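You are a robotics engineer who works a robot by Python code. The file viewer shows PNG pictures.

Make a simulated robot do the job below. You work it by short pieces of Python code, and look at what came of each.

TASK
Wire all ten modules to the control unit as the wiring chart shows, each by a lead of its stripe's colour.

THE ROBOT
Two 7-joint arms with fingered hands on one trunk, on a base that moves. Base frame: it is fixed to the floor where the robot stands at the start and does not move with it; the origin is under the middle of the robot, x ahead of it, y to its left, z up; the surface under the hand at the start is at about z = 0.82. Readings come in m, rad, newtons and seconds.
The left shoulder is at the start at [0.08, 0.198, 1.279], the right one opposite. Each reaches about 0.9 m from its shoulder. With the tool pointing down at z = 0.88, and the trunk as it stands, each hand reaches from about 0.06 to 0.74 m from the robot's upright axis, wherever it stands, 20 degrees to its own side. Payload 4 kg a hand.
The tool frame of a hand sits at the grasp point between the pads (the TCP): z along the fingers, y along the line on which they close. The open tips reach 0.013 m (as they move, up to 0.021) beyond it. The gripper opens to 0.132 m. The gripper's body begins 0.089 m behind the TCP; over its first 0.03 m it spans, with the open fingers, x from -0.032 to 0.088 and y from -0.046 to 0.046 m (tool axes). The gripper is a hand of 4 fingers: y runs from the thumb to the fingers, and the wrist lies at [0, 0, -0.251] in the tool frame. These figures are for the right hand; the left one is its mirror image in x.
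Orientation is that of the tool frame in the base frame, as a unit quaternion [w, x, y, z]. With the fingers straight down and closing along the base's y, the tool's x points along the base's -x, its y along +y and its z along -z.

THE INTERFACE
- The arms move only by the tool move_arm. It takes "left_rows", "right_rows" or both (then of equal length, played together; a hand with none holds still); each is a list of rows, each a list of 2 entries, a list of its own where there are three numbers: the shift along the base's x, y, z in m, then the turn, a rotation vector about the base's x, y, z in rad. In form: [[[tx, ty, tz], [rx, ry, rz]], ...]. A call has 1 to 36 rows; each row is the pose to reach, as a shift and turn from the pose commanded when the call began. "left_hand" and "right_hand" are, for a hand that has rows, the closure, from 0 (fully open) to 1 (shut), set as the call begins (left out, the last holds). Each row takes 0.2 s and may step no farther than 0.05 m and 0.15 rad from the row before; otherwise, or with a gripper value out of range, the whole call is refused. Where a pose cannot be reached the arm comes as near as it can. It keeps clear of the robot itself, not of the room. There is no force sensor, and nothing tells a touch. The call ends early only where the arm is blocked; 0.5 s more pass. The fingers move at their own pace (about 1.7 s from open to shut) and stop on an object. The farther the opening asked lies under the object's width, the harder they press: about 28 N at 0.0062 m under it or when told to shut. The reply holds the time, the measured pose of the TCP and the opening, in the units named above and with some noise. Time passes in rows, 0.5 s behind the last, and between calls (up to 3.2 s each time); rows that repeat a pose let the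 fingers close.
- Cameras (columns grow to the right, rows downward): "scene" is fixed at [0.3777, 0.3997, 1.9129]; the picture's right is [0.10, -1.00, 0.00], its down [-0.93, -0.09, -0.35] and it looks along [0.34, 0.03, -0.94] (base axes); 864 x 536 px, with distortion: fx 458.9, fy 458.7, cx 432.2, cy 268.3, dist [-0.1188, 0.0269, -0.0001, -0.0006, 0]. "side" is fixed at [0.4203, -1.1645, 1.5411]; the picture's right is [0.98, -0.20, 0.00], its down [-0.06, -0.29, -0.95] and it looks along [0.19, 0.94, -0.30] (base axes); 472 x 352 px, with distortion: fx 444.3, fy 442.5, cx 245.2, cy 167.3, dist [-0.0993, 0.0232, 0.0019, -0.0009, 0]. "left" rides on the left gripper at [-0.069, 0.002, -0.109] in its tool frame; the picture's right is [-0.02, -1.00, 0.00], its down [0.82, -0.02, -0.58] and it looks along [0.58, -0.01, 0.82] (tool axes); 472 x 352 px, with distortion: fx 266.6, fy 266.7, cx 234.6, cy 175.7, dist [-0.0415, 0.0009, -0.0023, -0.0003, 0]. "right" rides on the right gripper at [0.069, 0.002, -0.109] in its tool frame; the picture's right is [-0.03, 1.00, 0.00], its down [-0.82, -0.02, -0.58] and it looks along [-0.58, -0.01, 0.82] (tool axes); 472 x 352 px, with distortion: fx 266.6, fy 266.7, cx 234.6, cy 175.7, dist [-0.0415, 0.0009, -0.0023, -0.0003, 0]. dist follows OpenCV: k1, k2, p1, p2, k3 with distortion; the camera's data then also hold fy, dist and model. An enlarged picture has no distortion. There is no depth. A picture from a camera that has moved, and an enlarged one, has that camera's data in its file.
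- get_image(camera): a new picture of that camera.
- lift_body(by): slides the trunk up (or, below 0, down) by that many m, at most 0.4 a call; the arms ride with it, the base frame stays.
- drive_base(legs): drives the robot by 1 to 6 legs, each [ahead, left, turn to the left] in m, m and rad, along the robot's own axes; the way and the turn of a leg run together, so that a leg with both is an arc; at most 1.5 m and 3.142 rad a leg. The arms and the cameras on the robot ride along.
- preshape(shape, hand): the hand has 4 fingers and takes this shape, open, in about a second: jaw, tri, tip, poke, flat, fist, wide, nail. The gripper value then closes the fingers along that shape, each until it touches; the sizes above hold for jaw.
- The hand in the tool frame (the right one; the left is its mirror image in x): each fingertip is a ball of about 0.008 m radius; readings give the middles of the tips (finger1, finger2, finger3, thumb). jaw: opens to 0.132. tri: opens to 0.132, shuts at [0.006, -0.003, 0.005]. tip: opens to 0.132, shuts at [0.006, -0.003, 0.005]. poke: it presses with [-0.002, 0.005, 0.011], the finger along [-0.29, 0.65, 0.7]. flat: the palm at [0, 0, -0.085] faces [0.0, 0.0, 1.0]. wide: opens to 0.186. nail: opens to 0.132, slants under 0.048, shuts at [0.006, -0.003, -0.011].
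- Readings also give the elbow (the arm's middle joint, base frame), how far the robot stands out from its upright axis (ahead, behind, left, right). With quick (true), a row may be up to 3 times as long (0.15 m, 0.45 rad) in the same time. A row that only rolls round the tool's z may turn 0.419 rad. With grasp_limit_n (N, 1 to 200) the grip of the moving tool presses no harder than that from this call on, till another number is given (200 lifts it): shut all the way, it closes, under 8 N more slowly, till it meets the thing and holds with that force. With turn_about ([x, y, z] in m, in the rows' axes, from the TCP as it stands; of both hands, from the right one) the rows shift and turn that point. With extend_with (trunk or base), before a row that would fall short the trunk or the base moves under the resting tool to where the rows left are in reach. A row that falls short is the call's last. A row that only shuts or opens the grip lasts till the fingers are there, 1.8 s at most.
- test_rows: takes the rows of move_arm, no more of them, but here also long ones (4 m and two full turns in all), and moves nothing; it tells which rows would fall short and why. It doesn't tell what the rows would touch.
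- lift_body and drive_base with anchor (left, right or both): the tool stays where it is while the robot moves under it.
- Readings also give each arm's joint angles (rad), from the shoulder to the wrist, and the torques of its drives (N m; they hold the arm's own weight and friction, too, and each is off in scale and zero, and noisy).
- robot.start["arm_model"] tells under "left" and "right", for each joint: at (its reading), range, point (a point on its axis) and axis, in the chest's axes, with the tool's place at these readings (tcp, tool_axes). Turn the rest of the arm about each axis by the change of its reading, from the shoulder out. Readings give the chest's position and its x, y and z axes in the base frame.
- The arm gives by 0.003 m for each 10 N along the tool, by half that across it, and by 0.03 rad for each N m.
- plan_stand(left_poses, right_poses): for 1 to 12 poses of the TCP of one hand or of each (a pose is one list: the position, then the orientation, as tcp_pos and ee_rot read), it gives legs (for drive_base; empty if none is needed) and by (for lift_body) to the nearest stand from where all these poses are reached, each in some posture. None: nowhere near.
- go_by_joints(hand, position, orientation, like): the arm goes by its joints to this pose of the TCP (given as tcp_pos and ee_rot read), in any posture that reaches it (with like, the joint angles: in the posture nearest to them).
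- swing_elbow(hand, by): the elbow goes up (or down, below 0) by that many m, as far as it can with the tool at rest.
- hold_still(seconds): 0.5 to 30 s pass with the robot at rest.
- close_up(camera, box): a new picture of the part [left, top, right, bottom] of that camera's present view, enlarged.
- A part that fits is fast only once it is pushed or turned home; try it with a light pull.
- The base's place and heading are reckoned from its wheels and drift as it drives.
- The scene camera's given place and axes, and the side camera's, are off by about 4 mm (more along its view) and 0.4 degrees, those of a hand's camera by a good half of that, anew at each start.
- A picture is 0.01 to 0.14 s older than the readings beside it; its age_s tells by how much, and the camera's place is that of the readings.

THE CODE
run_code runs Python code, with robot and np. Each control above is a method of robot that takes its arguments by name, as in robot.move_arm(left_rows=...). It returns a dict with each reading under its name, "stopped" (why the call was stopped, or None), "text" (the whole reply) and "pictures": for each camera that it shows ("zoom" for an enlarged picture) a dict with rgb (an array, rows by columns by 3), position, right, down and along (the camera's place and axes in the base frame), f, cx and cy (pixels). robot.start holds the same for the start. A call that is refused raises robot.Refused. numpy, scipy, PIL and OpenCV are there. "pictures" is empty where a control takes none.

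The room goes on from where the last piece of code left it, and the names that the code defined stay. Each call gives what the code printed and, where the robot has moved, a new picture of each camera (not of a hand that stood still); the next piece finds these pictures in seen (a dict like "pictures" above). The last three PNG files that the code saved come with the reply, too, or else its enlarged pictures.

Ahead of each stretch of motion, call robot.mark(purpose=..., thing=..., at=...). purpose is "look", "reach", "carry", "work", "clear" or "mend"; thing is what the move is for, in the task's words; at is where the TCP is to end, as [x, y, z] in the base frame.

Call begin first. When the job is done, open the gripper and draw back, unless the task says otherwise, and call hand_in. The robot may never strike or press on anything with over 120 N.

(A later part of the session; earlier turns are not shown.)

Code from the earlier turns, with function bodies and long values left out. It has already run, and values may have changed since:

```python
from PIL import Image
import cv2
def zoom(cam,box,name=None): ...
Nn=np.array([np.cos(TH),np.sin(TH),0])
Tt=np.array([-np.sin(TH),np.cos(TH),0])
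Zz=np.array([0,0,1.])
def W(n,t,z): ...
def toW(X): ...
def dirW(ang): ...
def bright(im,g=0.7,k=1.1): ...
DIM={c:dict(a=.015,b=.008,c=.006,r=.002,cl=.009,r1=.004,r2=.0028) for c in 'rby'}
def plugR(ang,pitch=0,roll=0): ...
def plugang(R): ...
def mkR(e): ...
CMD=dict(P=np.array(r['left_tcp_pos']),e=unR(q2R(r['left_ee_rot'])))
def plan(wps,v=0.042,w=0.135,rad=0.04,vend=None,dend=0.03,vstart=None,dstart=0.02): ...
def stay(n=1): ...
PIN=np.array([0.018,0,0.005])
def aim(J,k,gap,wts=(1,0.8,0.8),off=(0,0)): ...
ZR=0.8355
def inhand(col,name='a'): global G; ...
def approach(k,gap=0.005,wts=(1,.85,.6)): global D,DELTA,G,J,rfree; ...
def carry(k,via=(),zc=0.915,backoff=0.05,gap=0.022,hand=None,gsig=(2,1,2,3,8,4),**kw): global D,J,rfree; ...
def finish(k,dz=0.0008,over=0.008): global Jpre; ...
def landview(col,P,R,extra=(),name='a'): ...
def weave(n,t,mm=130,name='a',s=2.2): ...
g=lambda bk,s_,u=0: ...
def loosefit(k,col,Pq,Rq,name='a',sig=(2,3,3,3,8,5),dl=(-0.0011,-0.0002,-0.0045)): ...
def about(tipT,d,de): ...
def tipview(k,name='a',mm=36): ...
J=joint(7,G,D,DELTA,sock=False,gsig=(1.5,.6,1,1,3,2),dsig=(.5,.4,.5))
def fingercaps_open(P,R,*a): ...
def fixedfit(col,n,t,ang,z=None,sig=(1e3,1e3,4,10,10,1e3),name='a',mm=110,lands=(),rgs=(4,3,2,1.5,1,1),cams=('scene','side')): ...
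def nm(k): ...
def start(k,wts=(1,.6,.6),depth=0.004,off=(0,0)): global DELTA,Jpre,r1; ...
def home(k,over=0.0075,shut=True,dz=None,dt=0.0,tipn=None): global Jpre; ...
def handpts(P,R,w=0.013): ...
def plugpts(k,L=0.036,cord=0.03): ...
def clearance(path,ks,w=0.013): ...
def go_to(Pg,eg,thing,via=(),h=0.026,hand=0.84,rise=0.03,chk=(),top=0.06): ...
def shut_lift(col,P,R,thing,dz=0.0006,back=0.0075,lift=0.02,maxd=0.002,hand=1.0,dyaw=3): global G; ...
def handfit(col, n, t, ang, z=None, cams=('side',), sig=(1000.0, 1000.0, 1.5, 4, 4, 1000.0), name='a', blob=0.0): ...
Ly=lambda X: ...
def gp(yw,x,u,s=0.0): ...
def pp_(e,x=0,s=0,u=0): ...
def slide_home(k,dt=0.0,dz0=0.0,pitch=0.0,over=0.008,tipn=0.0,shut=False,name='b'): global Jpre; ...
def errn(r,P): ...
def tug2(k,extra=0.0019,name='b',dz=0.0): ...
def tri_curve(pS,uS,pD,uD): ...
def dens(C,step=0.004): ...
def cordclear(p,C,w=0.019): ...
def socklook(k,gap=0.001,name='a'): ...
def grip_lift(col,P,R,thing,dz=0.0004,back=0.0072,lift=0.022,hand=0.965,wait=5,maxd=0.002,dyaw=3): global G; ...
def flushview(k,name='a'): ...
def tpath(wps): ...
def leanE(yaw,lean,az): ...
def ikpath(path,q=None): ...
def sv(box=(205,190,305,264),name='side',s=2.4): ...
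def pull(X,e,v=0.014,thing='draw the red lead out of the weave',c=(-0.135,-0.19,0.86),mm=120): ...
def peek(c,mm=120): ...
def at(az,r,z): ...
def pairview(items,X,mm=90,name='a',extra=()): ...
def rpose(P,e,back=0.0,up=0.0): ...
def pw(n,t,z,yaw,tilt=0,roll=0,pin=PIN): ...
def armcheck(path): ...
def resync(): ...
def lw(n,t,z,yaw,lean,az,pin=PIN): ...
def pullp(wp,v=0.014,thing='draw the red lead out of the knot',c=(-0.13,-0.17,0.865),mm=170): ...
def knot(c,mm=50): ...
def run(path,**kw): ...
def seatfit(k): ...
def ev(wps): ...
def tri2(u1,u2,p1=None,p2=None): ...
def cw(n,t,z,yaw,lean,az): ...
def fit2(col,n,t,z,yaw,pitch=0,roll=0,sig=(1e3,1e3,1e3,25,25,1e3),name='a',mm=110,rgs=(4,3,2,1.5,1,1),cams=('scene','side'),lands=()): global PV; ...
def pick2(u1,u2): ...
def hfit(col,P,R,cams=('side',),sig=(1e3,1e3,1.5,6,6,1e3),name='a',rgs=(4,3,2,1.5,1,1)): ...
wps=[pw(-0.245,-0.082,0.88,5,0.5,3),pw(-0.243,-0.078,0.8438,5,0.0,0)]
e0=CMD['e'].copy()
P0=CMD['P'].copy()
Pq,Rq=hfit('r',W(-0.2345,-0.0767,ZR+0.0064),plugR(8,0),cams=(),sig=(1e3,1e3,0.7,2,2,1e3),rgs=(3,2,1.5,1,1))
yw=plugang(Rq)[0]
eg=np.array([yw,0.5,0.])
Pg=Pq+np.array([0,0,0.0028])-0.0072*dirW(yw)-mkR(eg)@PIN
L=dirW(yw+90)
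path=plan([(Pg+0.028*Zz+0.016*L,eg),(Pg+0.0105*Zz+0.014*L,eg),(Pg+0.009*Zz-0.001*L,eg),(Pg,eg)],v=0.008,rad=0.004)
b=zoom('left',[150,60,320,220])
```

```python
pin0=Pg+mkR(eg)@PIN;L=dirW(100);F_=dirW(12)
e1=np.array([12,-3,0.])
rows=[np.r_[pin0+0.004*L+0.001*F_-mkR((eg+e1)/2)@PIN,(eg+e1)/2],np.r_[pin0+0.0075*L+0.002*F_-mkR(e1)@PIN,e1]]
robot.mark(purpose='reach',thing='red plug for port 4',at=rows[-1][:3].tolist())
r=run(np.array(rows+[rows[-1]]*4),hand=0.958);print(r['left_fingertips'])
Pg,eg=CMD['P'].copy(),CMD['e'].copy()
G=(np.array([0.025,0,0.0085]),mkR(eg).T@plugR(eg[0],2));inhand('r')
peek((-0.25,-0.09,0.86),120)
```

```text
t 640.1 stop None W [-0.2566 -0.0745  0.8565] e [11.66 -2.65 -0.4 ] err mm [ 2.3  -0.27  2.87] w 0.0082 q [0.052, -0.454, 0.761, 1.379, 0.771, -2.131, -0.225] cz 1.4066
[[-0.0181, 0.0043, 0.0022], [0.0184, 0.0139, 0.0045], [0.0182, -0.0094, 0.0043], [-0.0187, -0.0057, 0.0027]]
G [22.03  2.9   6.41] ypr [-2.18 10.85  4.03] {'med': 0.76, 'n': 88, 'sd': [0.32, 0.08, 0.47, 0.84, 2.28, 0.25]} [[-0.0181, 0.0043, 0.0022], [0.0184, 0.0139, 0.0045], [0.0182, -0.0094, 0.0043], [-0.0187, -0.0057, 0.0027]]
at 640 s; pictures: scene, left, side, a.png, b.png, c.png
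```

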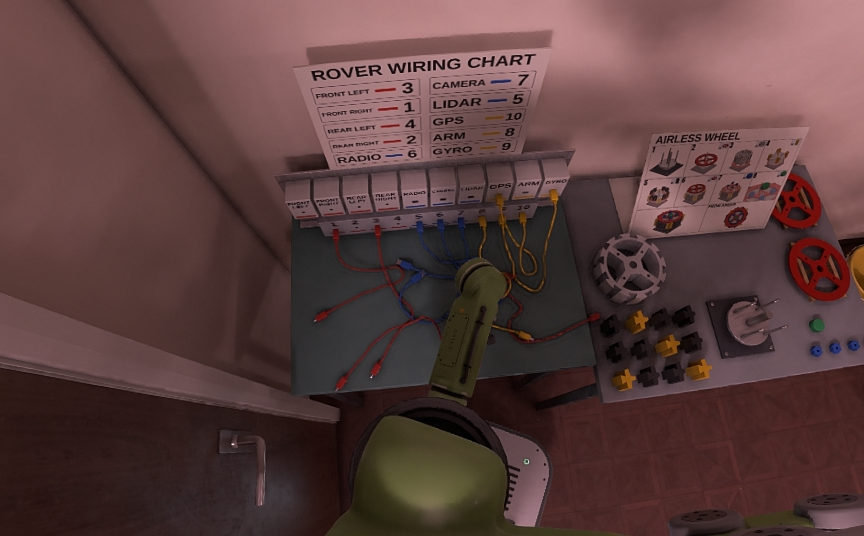

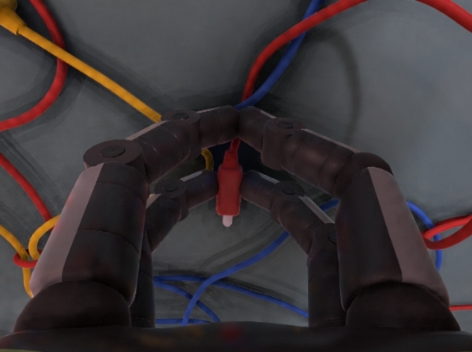

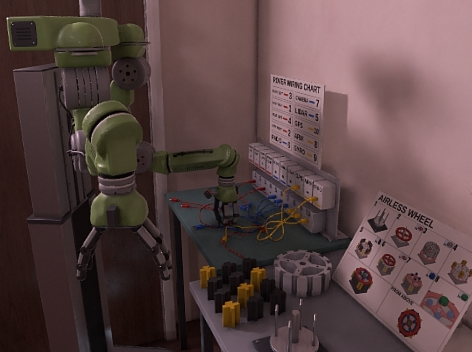

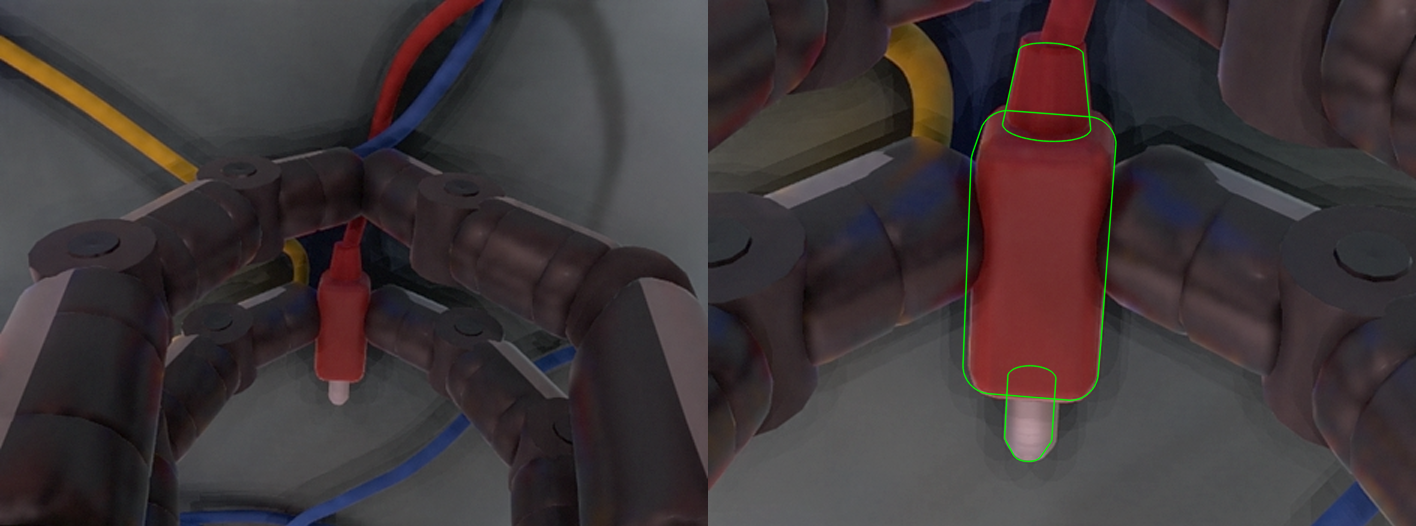

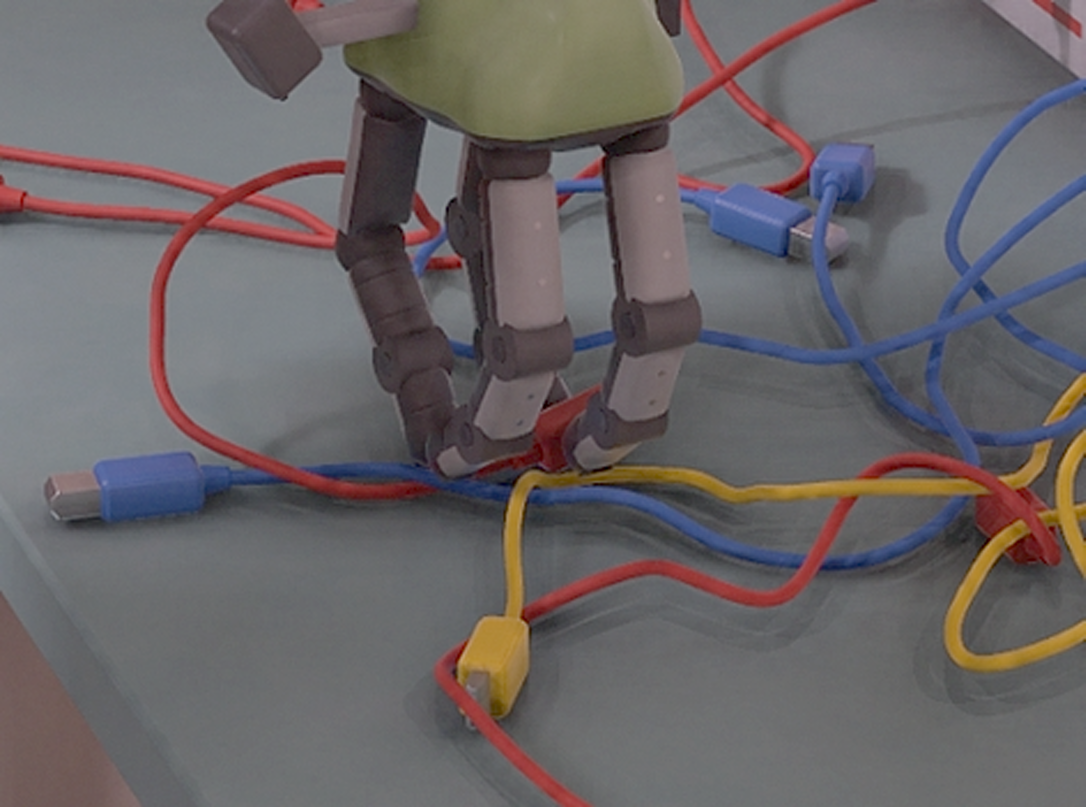

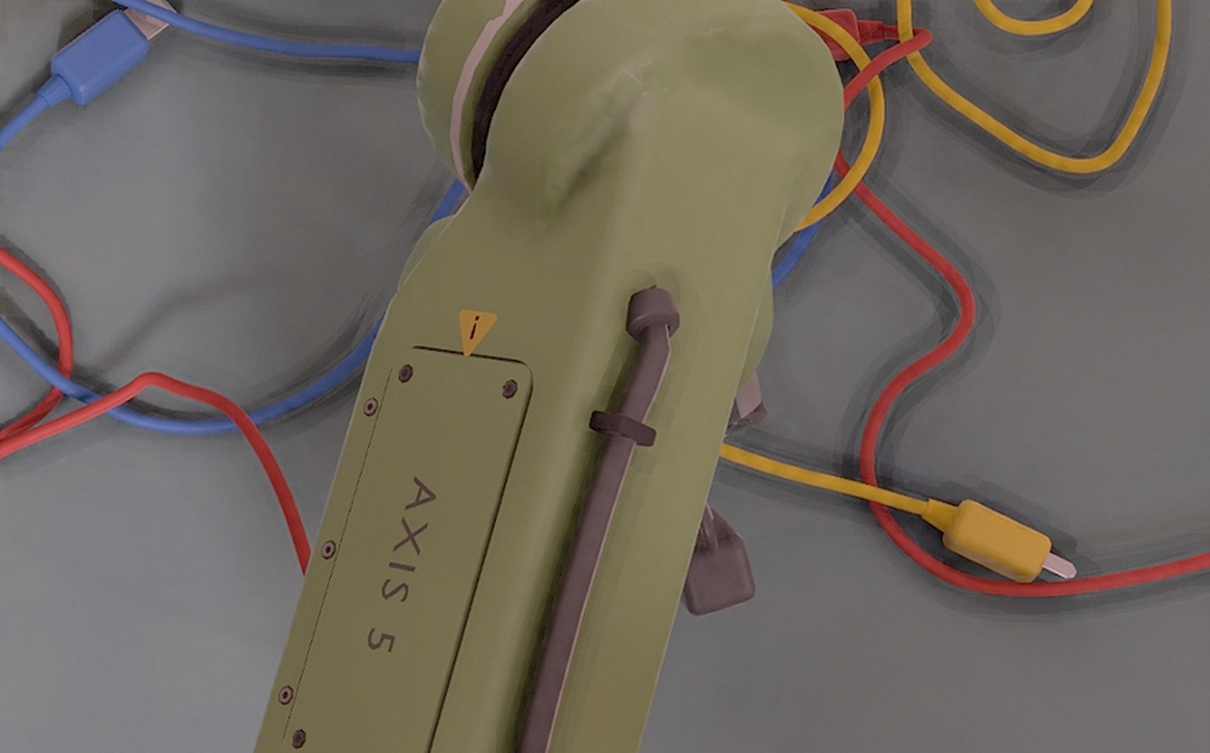

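```python
path=plan([(CMD['P']+0.03*Zz+0.006*Tt,eg),pw(-0.205,-0.03,0.97,8,1)],v=0.03,vstart=0.01);print(armcheck(path)[-1])
robot.mark(purpose='carry',thing='red plug to port 4',at=path[-1,:3].tolist())
r=run(path)
G=(G[0]*[1,0,1],G[1]);inhand('r')
peek((-0.25,-0.06,0.89),260)
```

```text
[-0.0097  0.1795 -0.1425]
t 642.4 stop None W [-0.2216 -0.0324  0.9784] e [ 7.94  0.88 -0.27] err mm [1.38 0.77 0.62] w 0.0057 q [0.183, -0.574, 1.136, 1.407, 1.028, -2.557, -0.134] cz 1.4078
G [23.82 -0.08  9.02] ypr [0.92 9.31 1.98] {'med': 0.74, 'n': 82, 'sd': [0.42, 0.08, 0.57, 1.29, 2.0, 0.2]} [[-0.0178, 0.0097, 0.0052], [0.018, 0.0111, 0.0055], [0.0176, -0.0118, 0.0065], [-0.0186, -0.0111, 0.0046]]
at 643 s; pictures: scene, left, side, a.png, b.png, c.png
```

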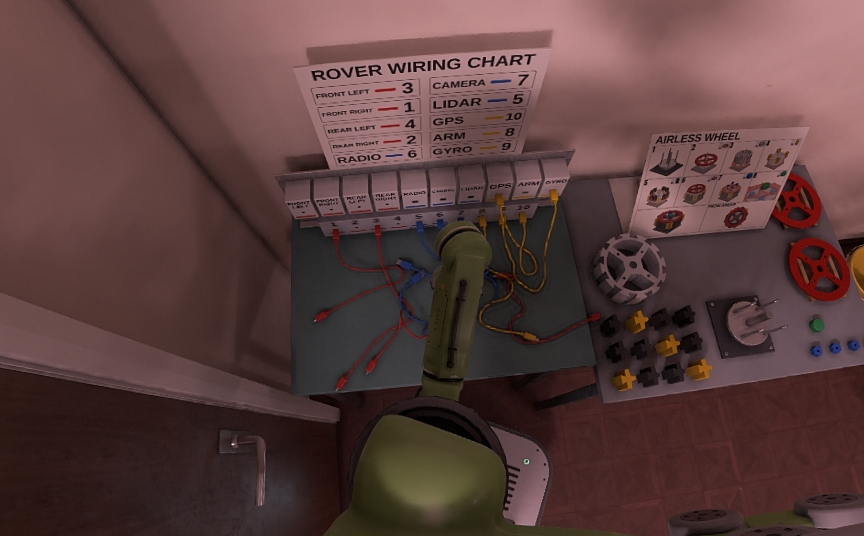

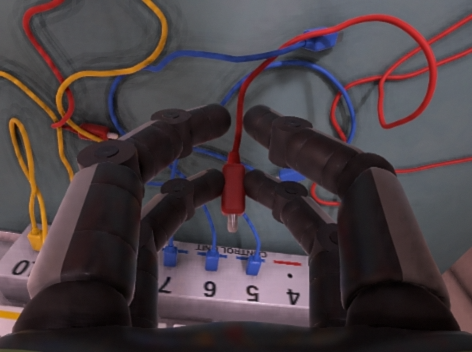

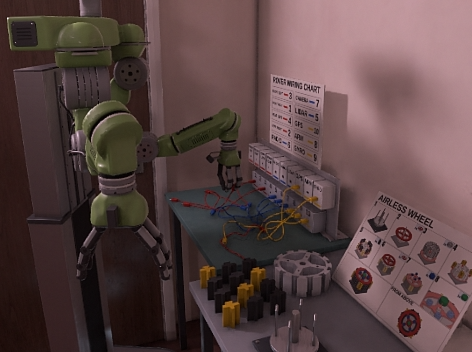

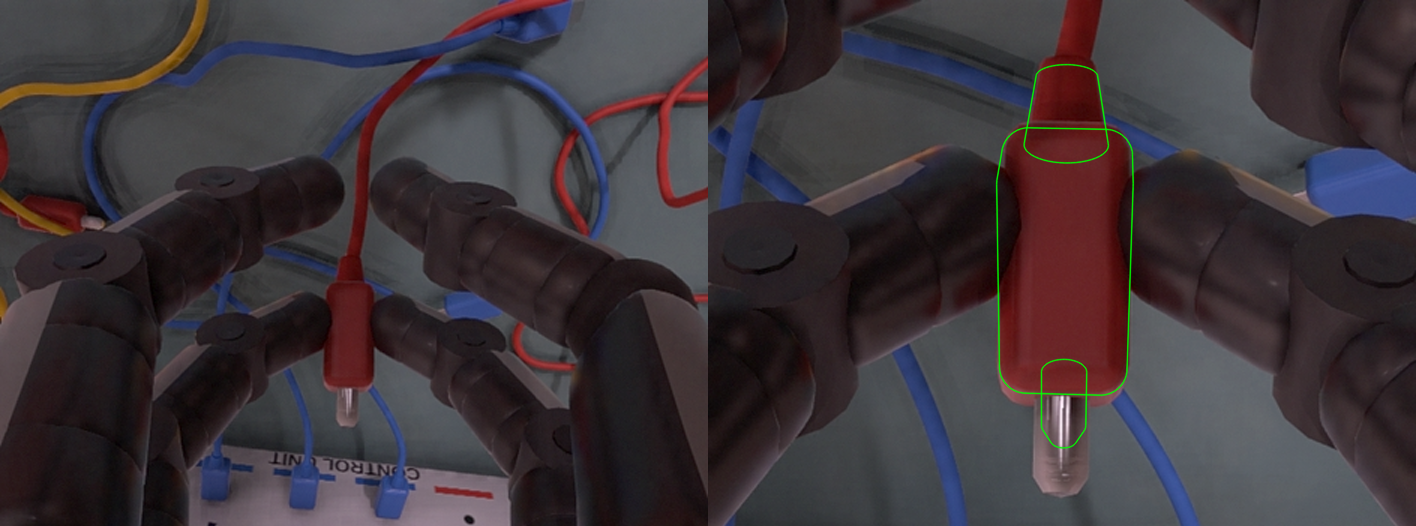

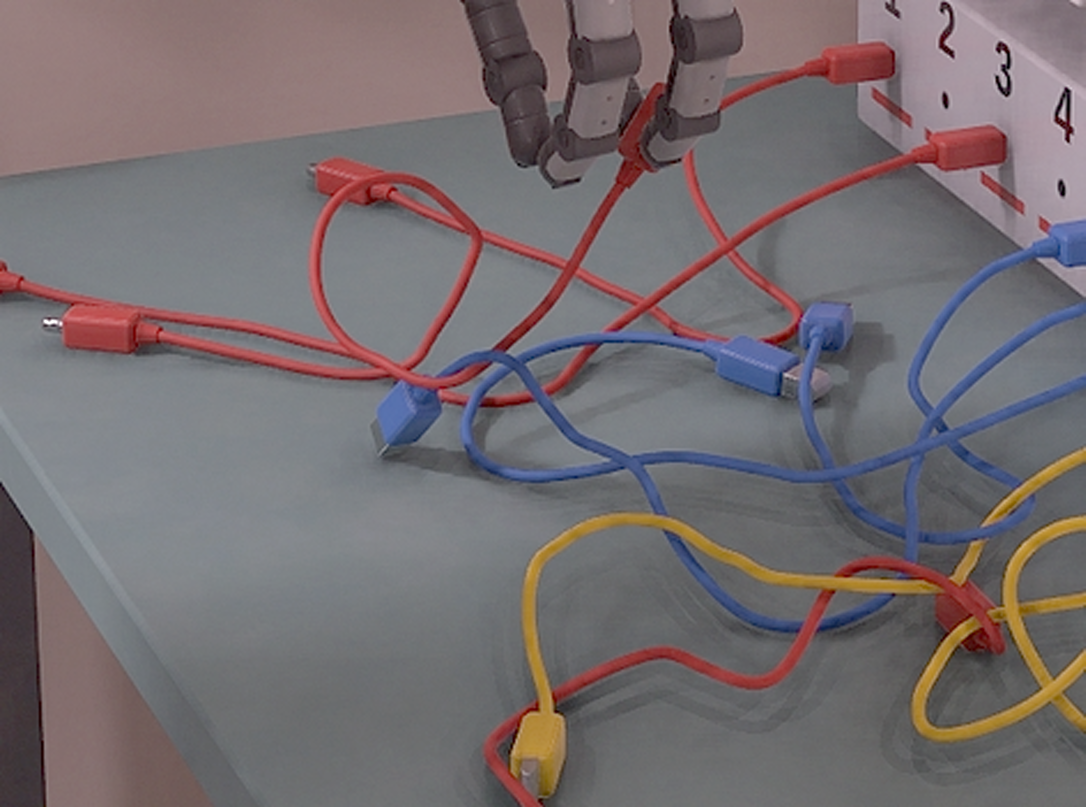

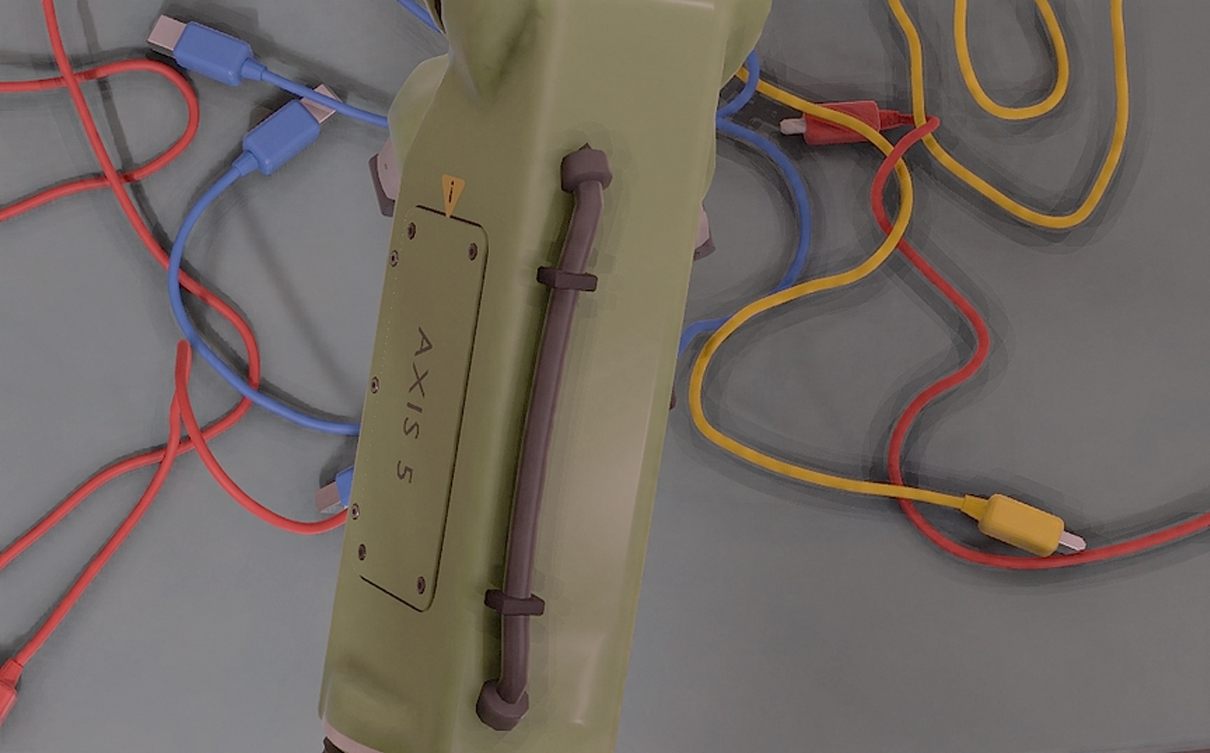

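```python
path=plan([pw(-0.198,-0.005,0.90,5,0.5),pw(-0.197,0.0,0.8465,5,0.5)],v=0.03,vend=0.01);print(armcheck(path)[:,0].round(3))
robot.mark(purpose='mend',thing='set the red plug down to grip it level',at=path[-1,:3].tolist())
run(path)
r=run(stay(3),hand=0.86)
Pg,eg=CMD['P'].copy(),CMD['e'].copy()
Pq,Rq=hfit('r',W(-0.19,0.0,ZR+0.0064),plugR(5,0),cams=('side',),sig=(1e3,1e3,1.5,6,6,1e3),rgs=(6,4,3,2,1.5,1,1))
peek((-0.25,-0.01,0.86),200)
```

```text
[-0.01  -0.005  0.003  0.009  0.012  0.015  0.017  0.018  0.018]
t 645.5 stop None W [-0.2129 -0.0006  0.8539] e [5.15 0.47 0.05] err mm [ 2.14  1.64 -0.54] w 0.0052 q [0.279, -0.393, 0.703, 1.388, 0.705, -2.082, -0.602] cz 1.4079
t 646.9 stop None W [-0.2151 -0.0003  0.8552] e [ 5.15  0.45 -0.07] err mm [-0.04  1.97  0.76] w 0.0194 q [0.279, -0.394, 0.703, 1.389, 0.705, -2.082, -0.602] cz 1.4078
[-0.1947 -0.0032  0.8475] [  4.7  20.7 -19.5] {'med': 0.69, 'n': 145, 'sd': [0.18, 0.03, 0.18, 0.97, 1.31, 0.3]}
pinch in plug [-2.28  3.26  0.95]
at 647 s; pictures: scene, left, side, a.png, b.png, c.png
```

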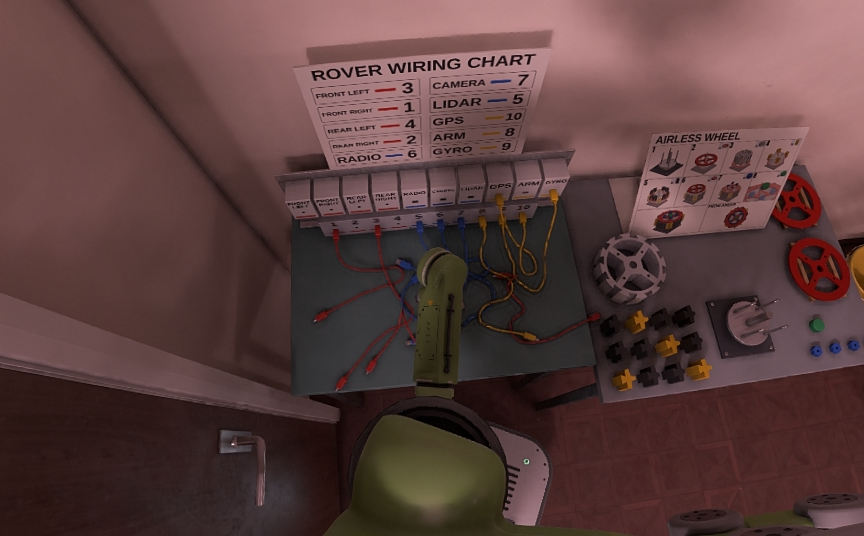

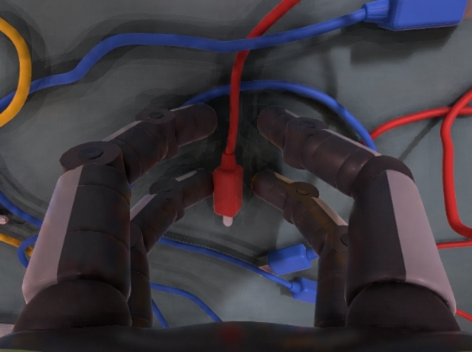

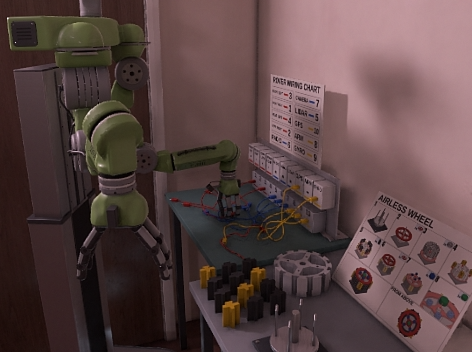

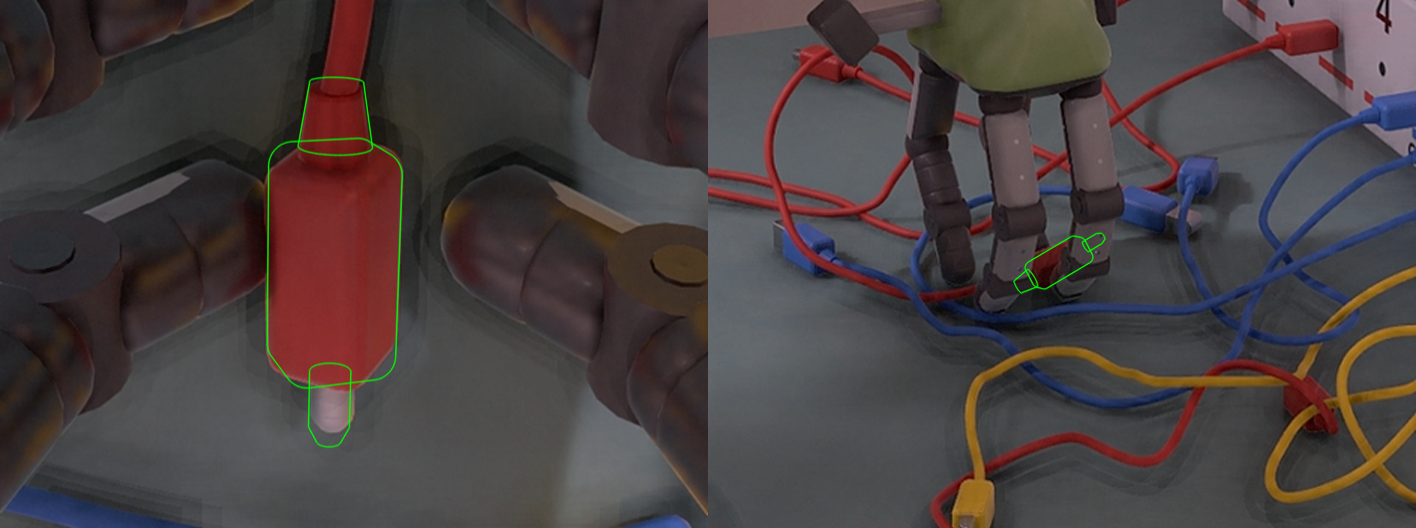

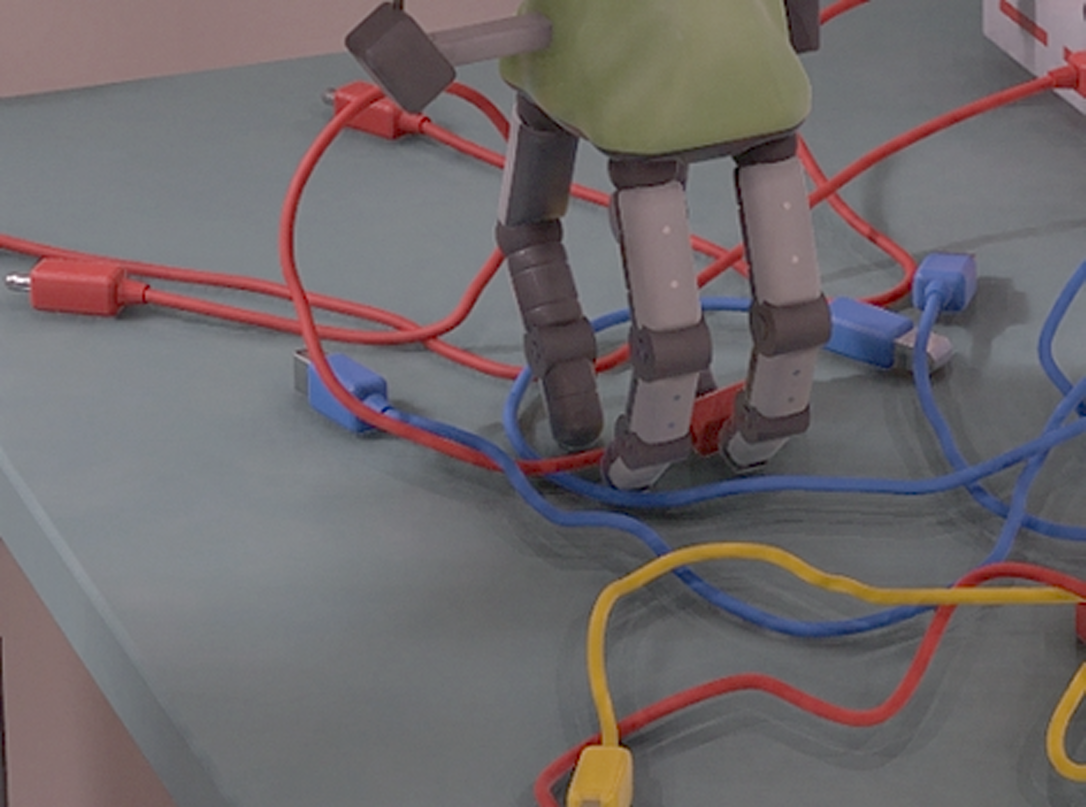

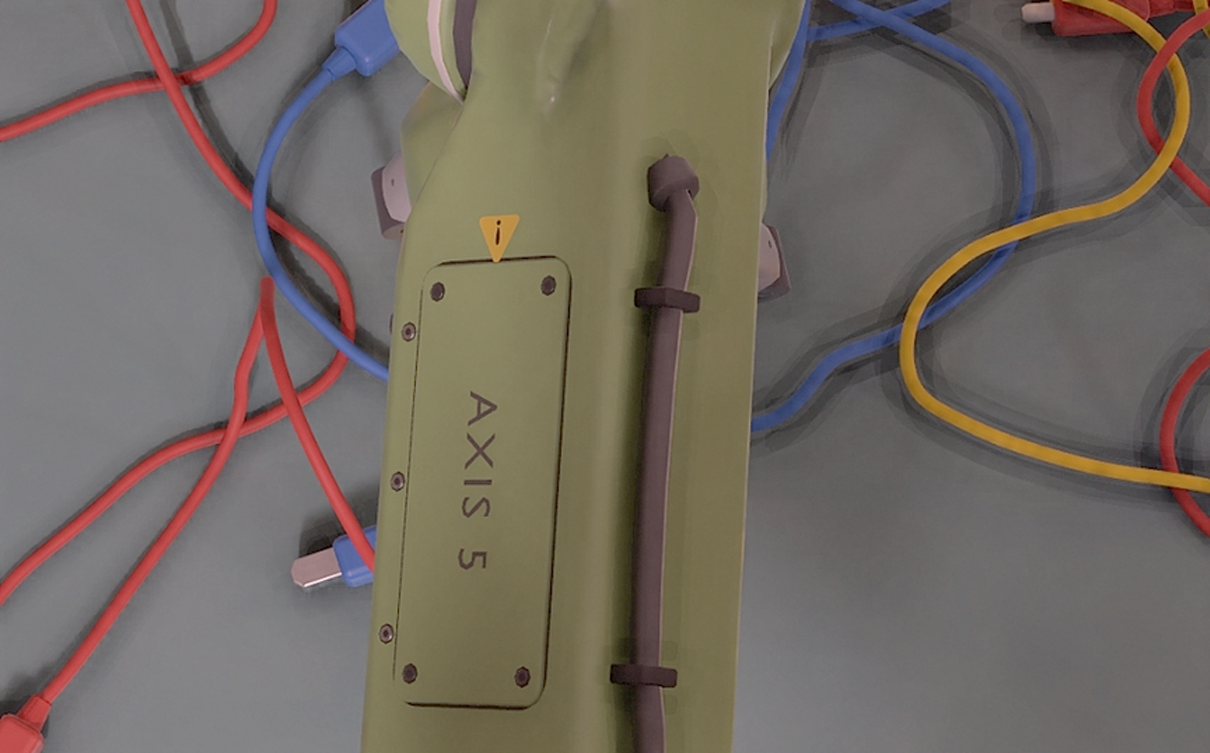

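```python
Pq,Rq=hfit('r',W(-0.193,-0.003,0.845),plugR(5,10,-33),cams=(),sig=(1e3,1e3,1.5,8,8,1e3),rgs=(3,2,1.5,1,1),name='b')
yw=plugang(Rq)[0];eg=np.array([yw,0.5,0.]);pin=Pq-0.0068*dirW(yw);Pg=pin-mkR(eg)@PIN;Pg[2]=0.8532;print(toW(Pg))
robot.mark(purpose='carry',thing='red plug to port 4',at=Pg.tolist())
r=run(np.array([np.r_[Pg,eg]]*6),hand=0.98)
G=(np.array([0.025,0,0.0075]),mkR(eg).T@plugR(eg[0],5));inhand('r')
```

```text
[-0.195  -0.0031  0.8484] [  5.4   8.8 -61.5] {'med': 0.23, 'n': 111, 'sd': [0.42, 0.05, 0.52, 0.99, 0.81, 0.88]}
pinch in plug [-1.97  2.95  2.1 ]
[-0.2198 -0.0061  0.8532]
t 648.5 stop None W [-0.2172 -0.0047  0.8535] e [5.15 0.58 0.03] err mm [2.62 1.46 0.3 ] w 0.0069 q [0.265, -0.408, 0.703, 1.398, 0.702, -2.077, -0.59] cz 1.4079
G [24.5   0.07  4.79] ypr [ 1.99 13.61  2.35] {'med': 0.51, 'n': 84, 'sd': [0.38, 0.07, 0.5, 1.29, 2.23, 0.31]} [[-0.018, 0.0058, 0.0035], [0.0181, 0.0095, 0.0035], [0.0189, -0.0117, 0.0045], [-0.0183, -0.0064, 0.0026]]
at 649 s; pictures: scene, left, side, b.png, a.png
```

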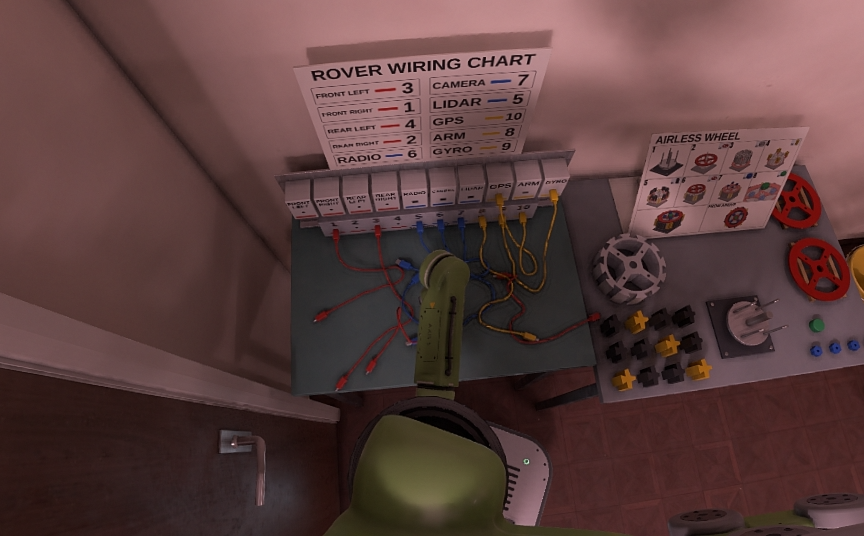

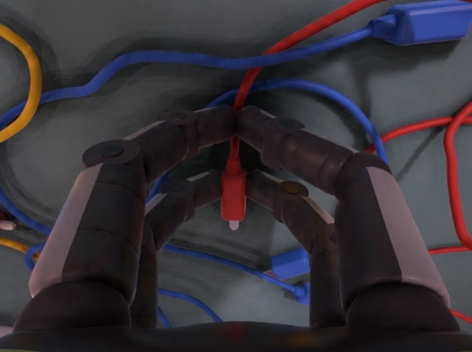

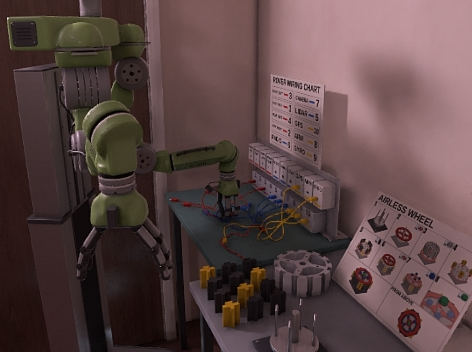

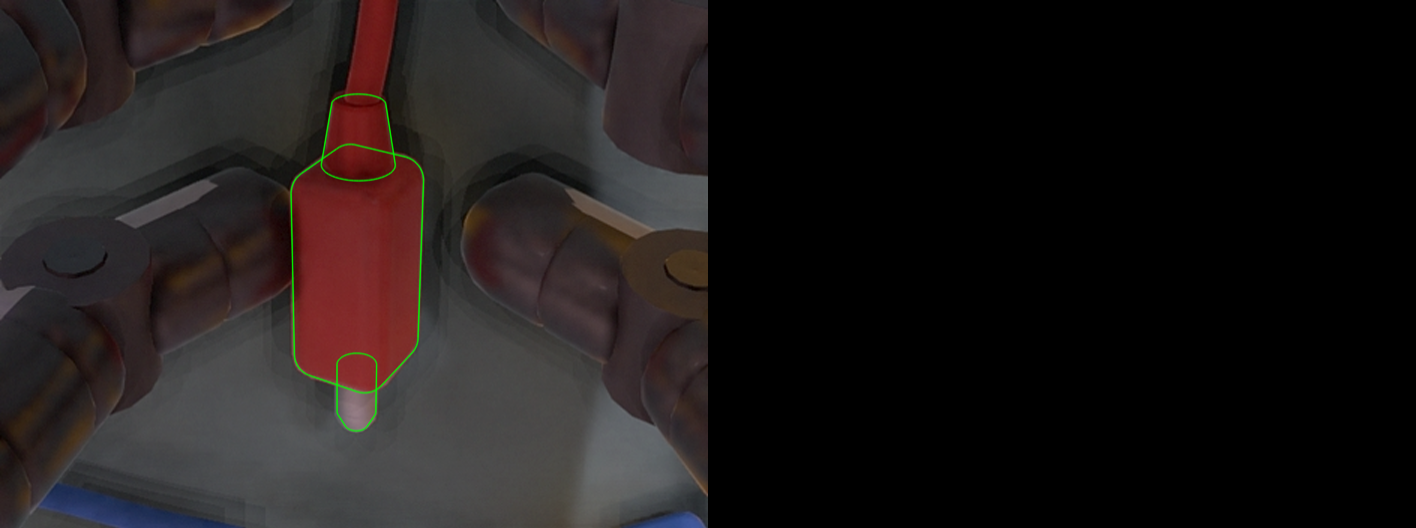

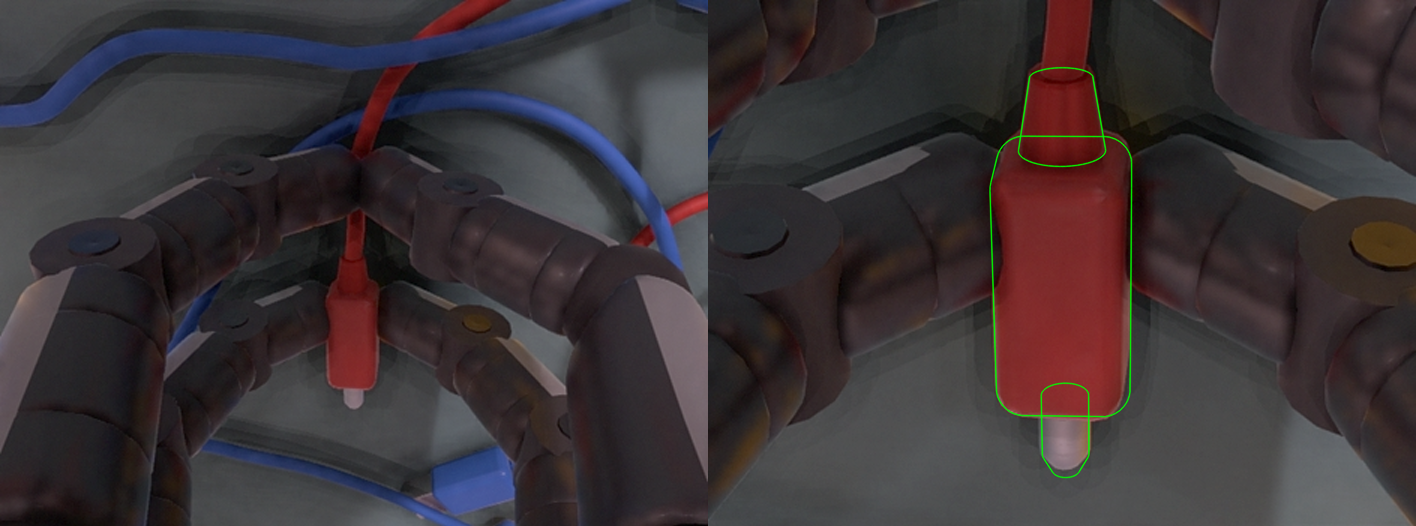

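```python
def swapr(): DIM['r']['b'],DIM['r']['c']=DIM['r']['c'],DIM['r']['b']
swapr();print(DIM['r'])
inhand('r',None)
carry(4,via=[(CMD['P']+0.05*Zz+0.01*Nn,CMD['e'])],zc=0.925,backoff=0.04,gsig=(1.5,.7,1.5,3,10,3),v=0.035)
peek((-0.18,0.05,0.87),330)
```

```text
{'a': np.float64(0.01385656459178612), 'b': np.float64(0.006201857095302306), 'c': np.float64(0.0068689636971274925), 'r': np.float64(0.002872037896676958), 'cl': 0.0075, 'r1': np.float64(0.004284646001761847), 'r2': np.float64(0.0030581370886787035)}
G [23.15  0.15  3.7 ] ypr [ 1.96 14.09  7.71] {'med': 0.52, 'n': 85, 'sd': [0.37, 0.05, 0.47, 0.79, 2.26, 0.26]} [[-0.018, 0.0058, 0.0035], [0.0181, 0.0095, 0.0035], [0.0189, -0.0117, 0.0045], [-0.0183, -0.0064, 0.0026]]
11 rows
t 651.2 stop None W [-0.0664  0.0789  0.883 ] e [-1.93 -1.18 -6.  ] err mm [ 1.24  0.87 -0.25] w 0.0055 q [0.557, 0.201, 0.539, 0.916, 0.812, -2.086, -0.991] cz 1.4076
[[-0.018, 0.0058, 0.0035], [0.0181, 0.0106, 0.0039], [0.0175, -0.0121, 0.004], [-0.0183, -0.0064, 0.0026]]
tip-socket mm [-22.02  -0.97  -3.69] sd [0.19 0.12 0.33] plug ypr [ 0.62  5.87 -1.8 ] sd(r,p,y) [0.65 0.68 0.15]
  delta [ 0.13  0.03 -4.56] drot [-0.16 -0.29  0.1 ] G [22.67  0.2   3.51] dG [-0.49  0.05 -0.2  -3.4   6.74 -0.9 ] bias [0.21 0.24 0.03] res [(81, 0.42), (22, 0.18), (47, 0.2), (2, 0.19)]
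at 651 s; pictures: scene, left, side, a.png, b.png, c.png
```

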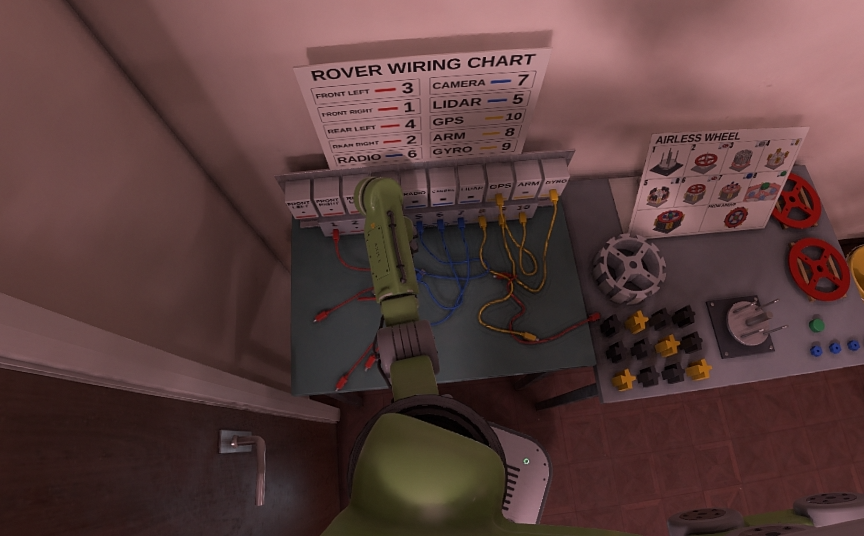

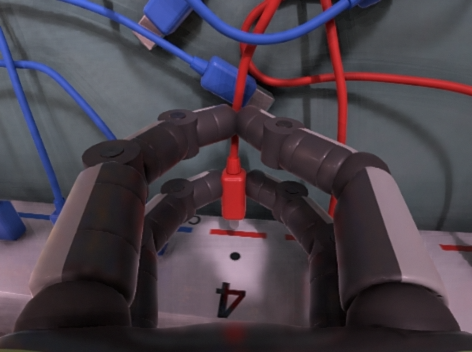

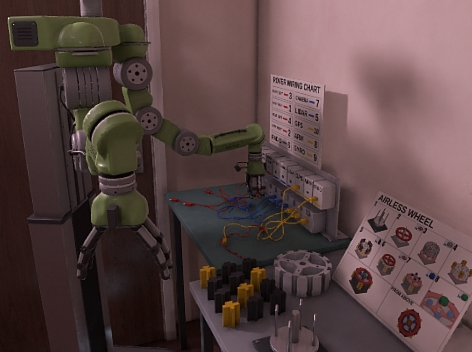

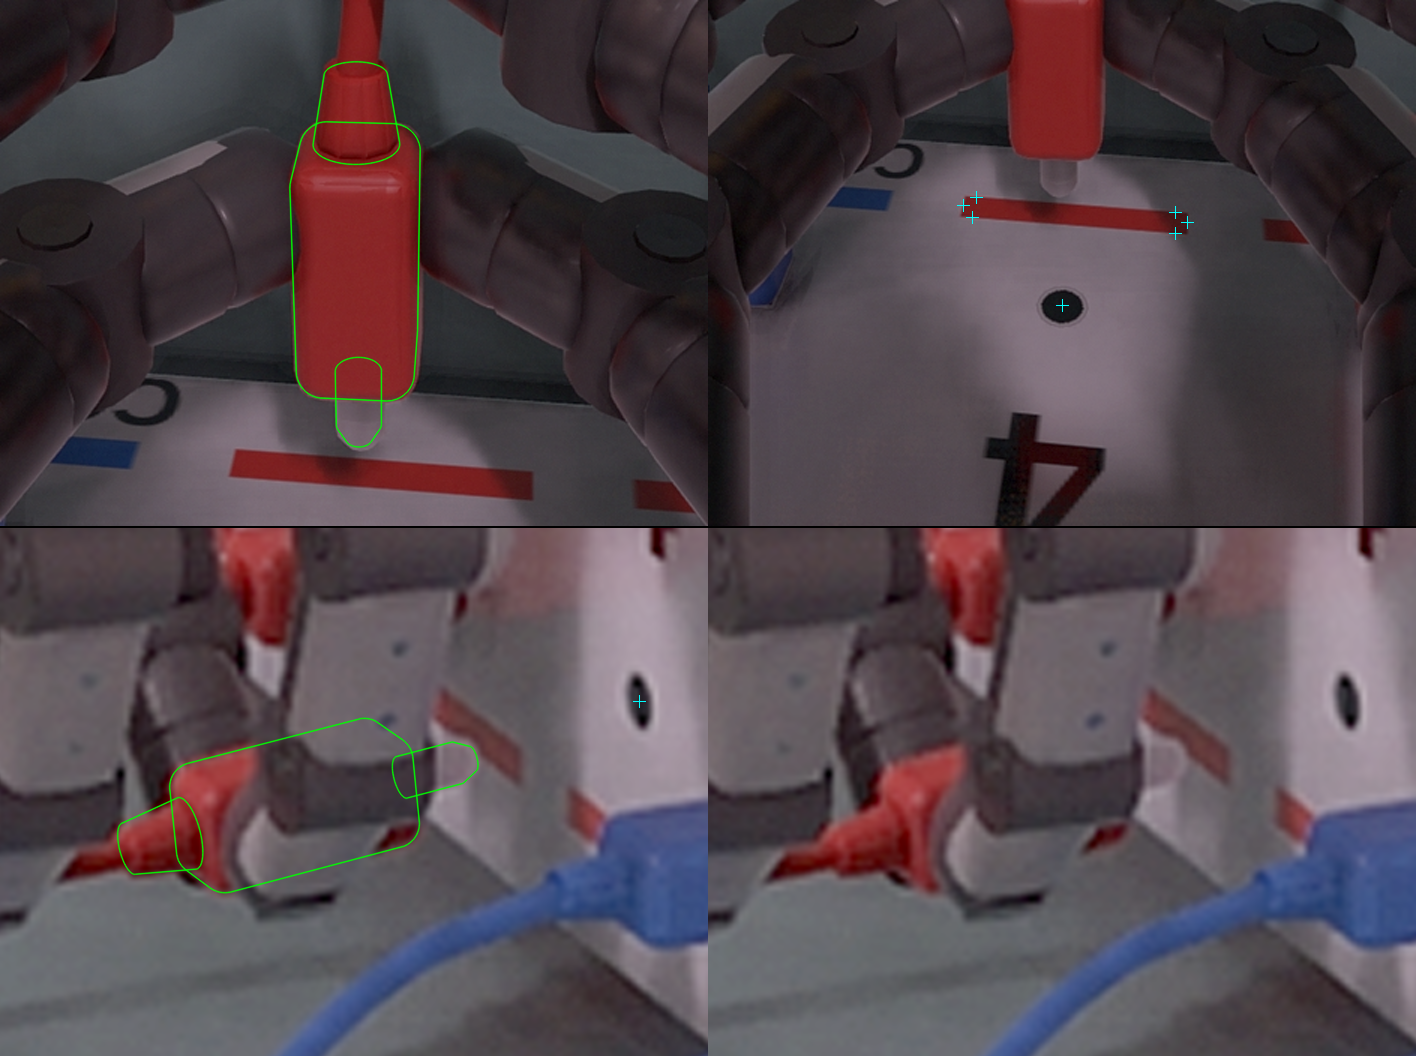

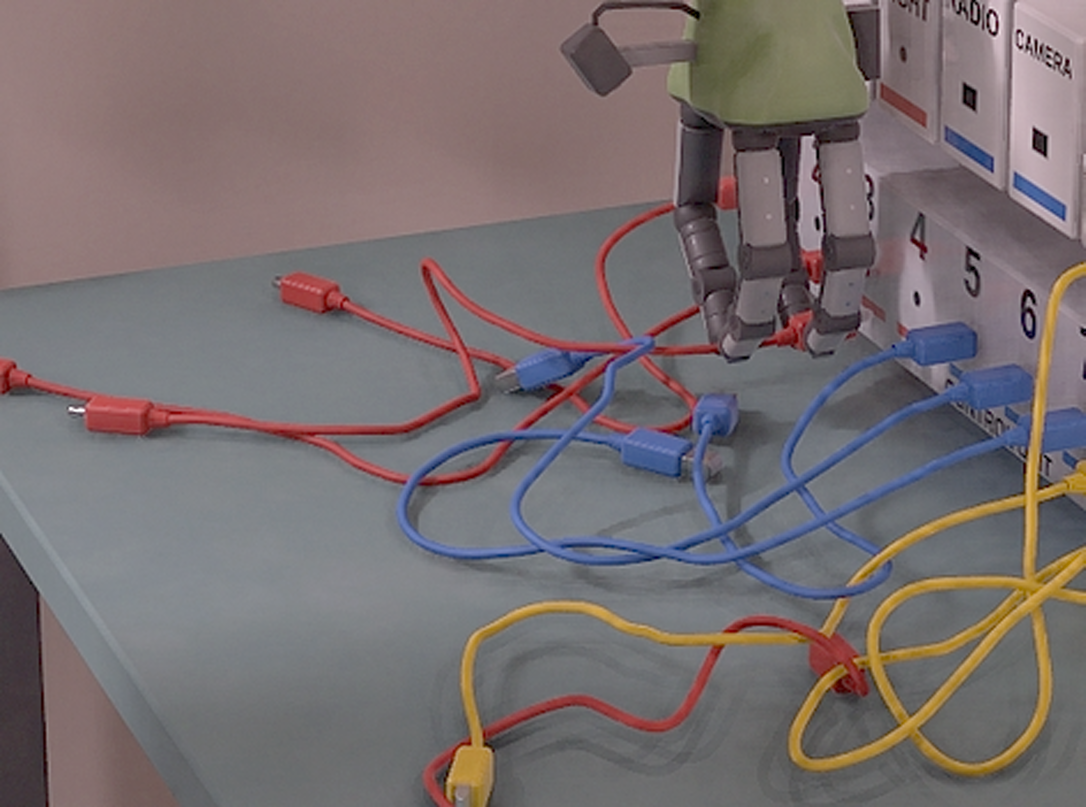

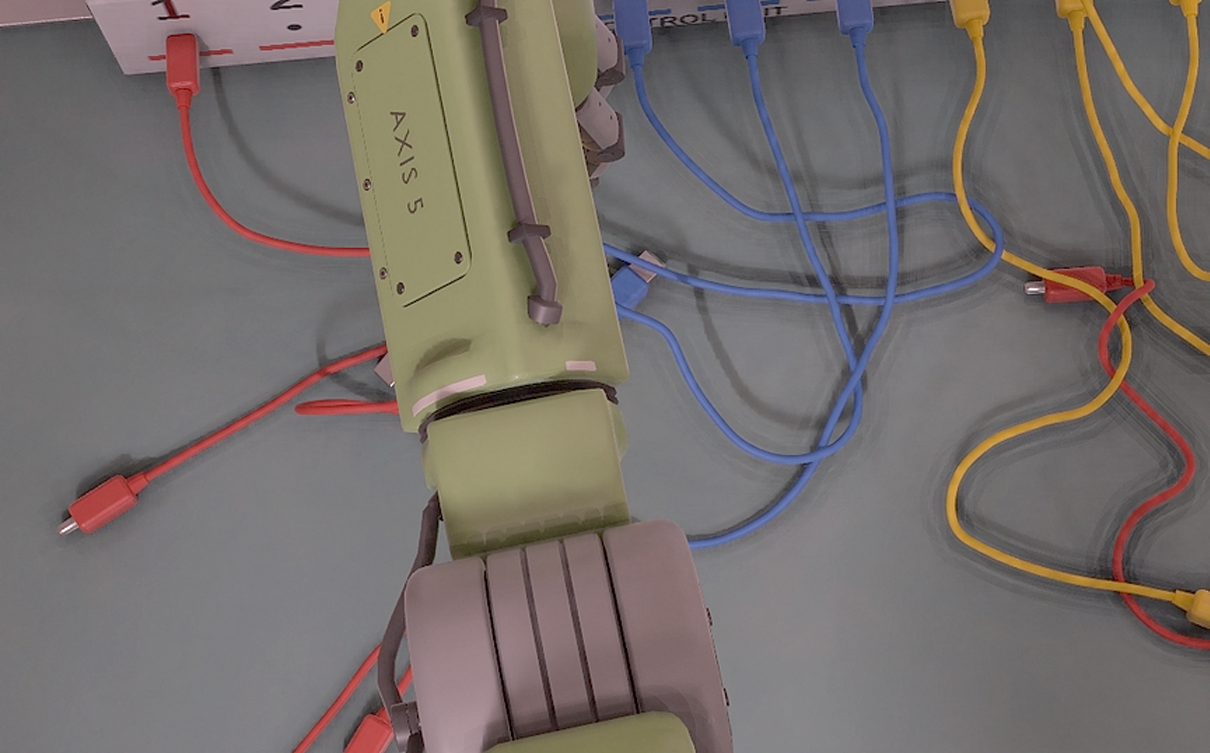

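```python
Pe,ee=aim(J,4,-0.009,(1,0.4,-2.0));print(ee,clearance([np.r_[Pe,ee]],[3,5],0.012))
approach(4,gap=0.005,wts=(1,0.4,-2.0))
```

```text
[-3.0033 -3.1714 -9.6944] {3: (np.float64(3.1), 0), 5: (np.float64(14.5), 0)}
t 652.7 stop None W [-0.0494  0.0824  0.8891] e [-2.92 -3.14 -9.78] err mm [1.11 2.47 0.41] w 0.004 q [0.588, 0.335, 0.483, 0.791, 0.873, -2.089, -1.03] cz 1.4077
socket not found
tip-socket mm [-5.33  0.32  0.06] sd [0.15 0.16 0.3 ] plug ypr [ 0.62  4.09 -5.59] sd(r,p,y) [0.61 0.61 0.14]
  delta [ 0.26  0.12 -4.38] drot [-0.09 -0.13  0.16] G [22.25  0.21  3.81] dG [-0.42  0.01  0.31 -0.22 -0.77  0.51] bias [-0.28  0.16  0.02] res [(80, 0.41), (27, 0.18), (17, 0.12)]
at 653 s; pictures: scene, left, side, a.png
```

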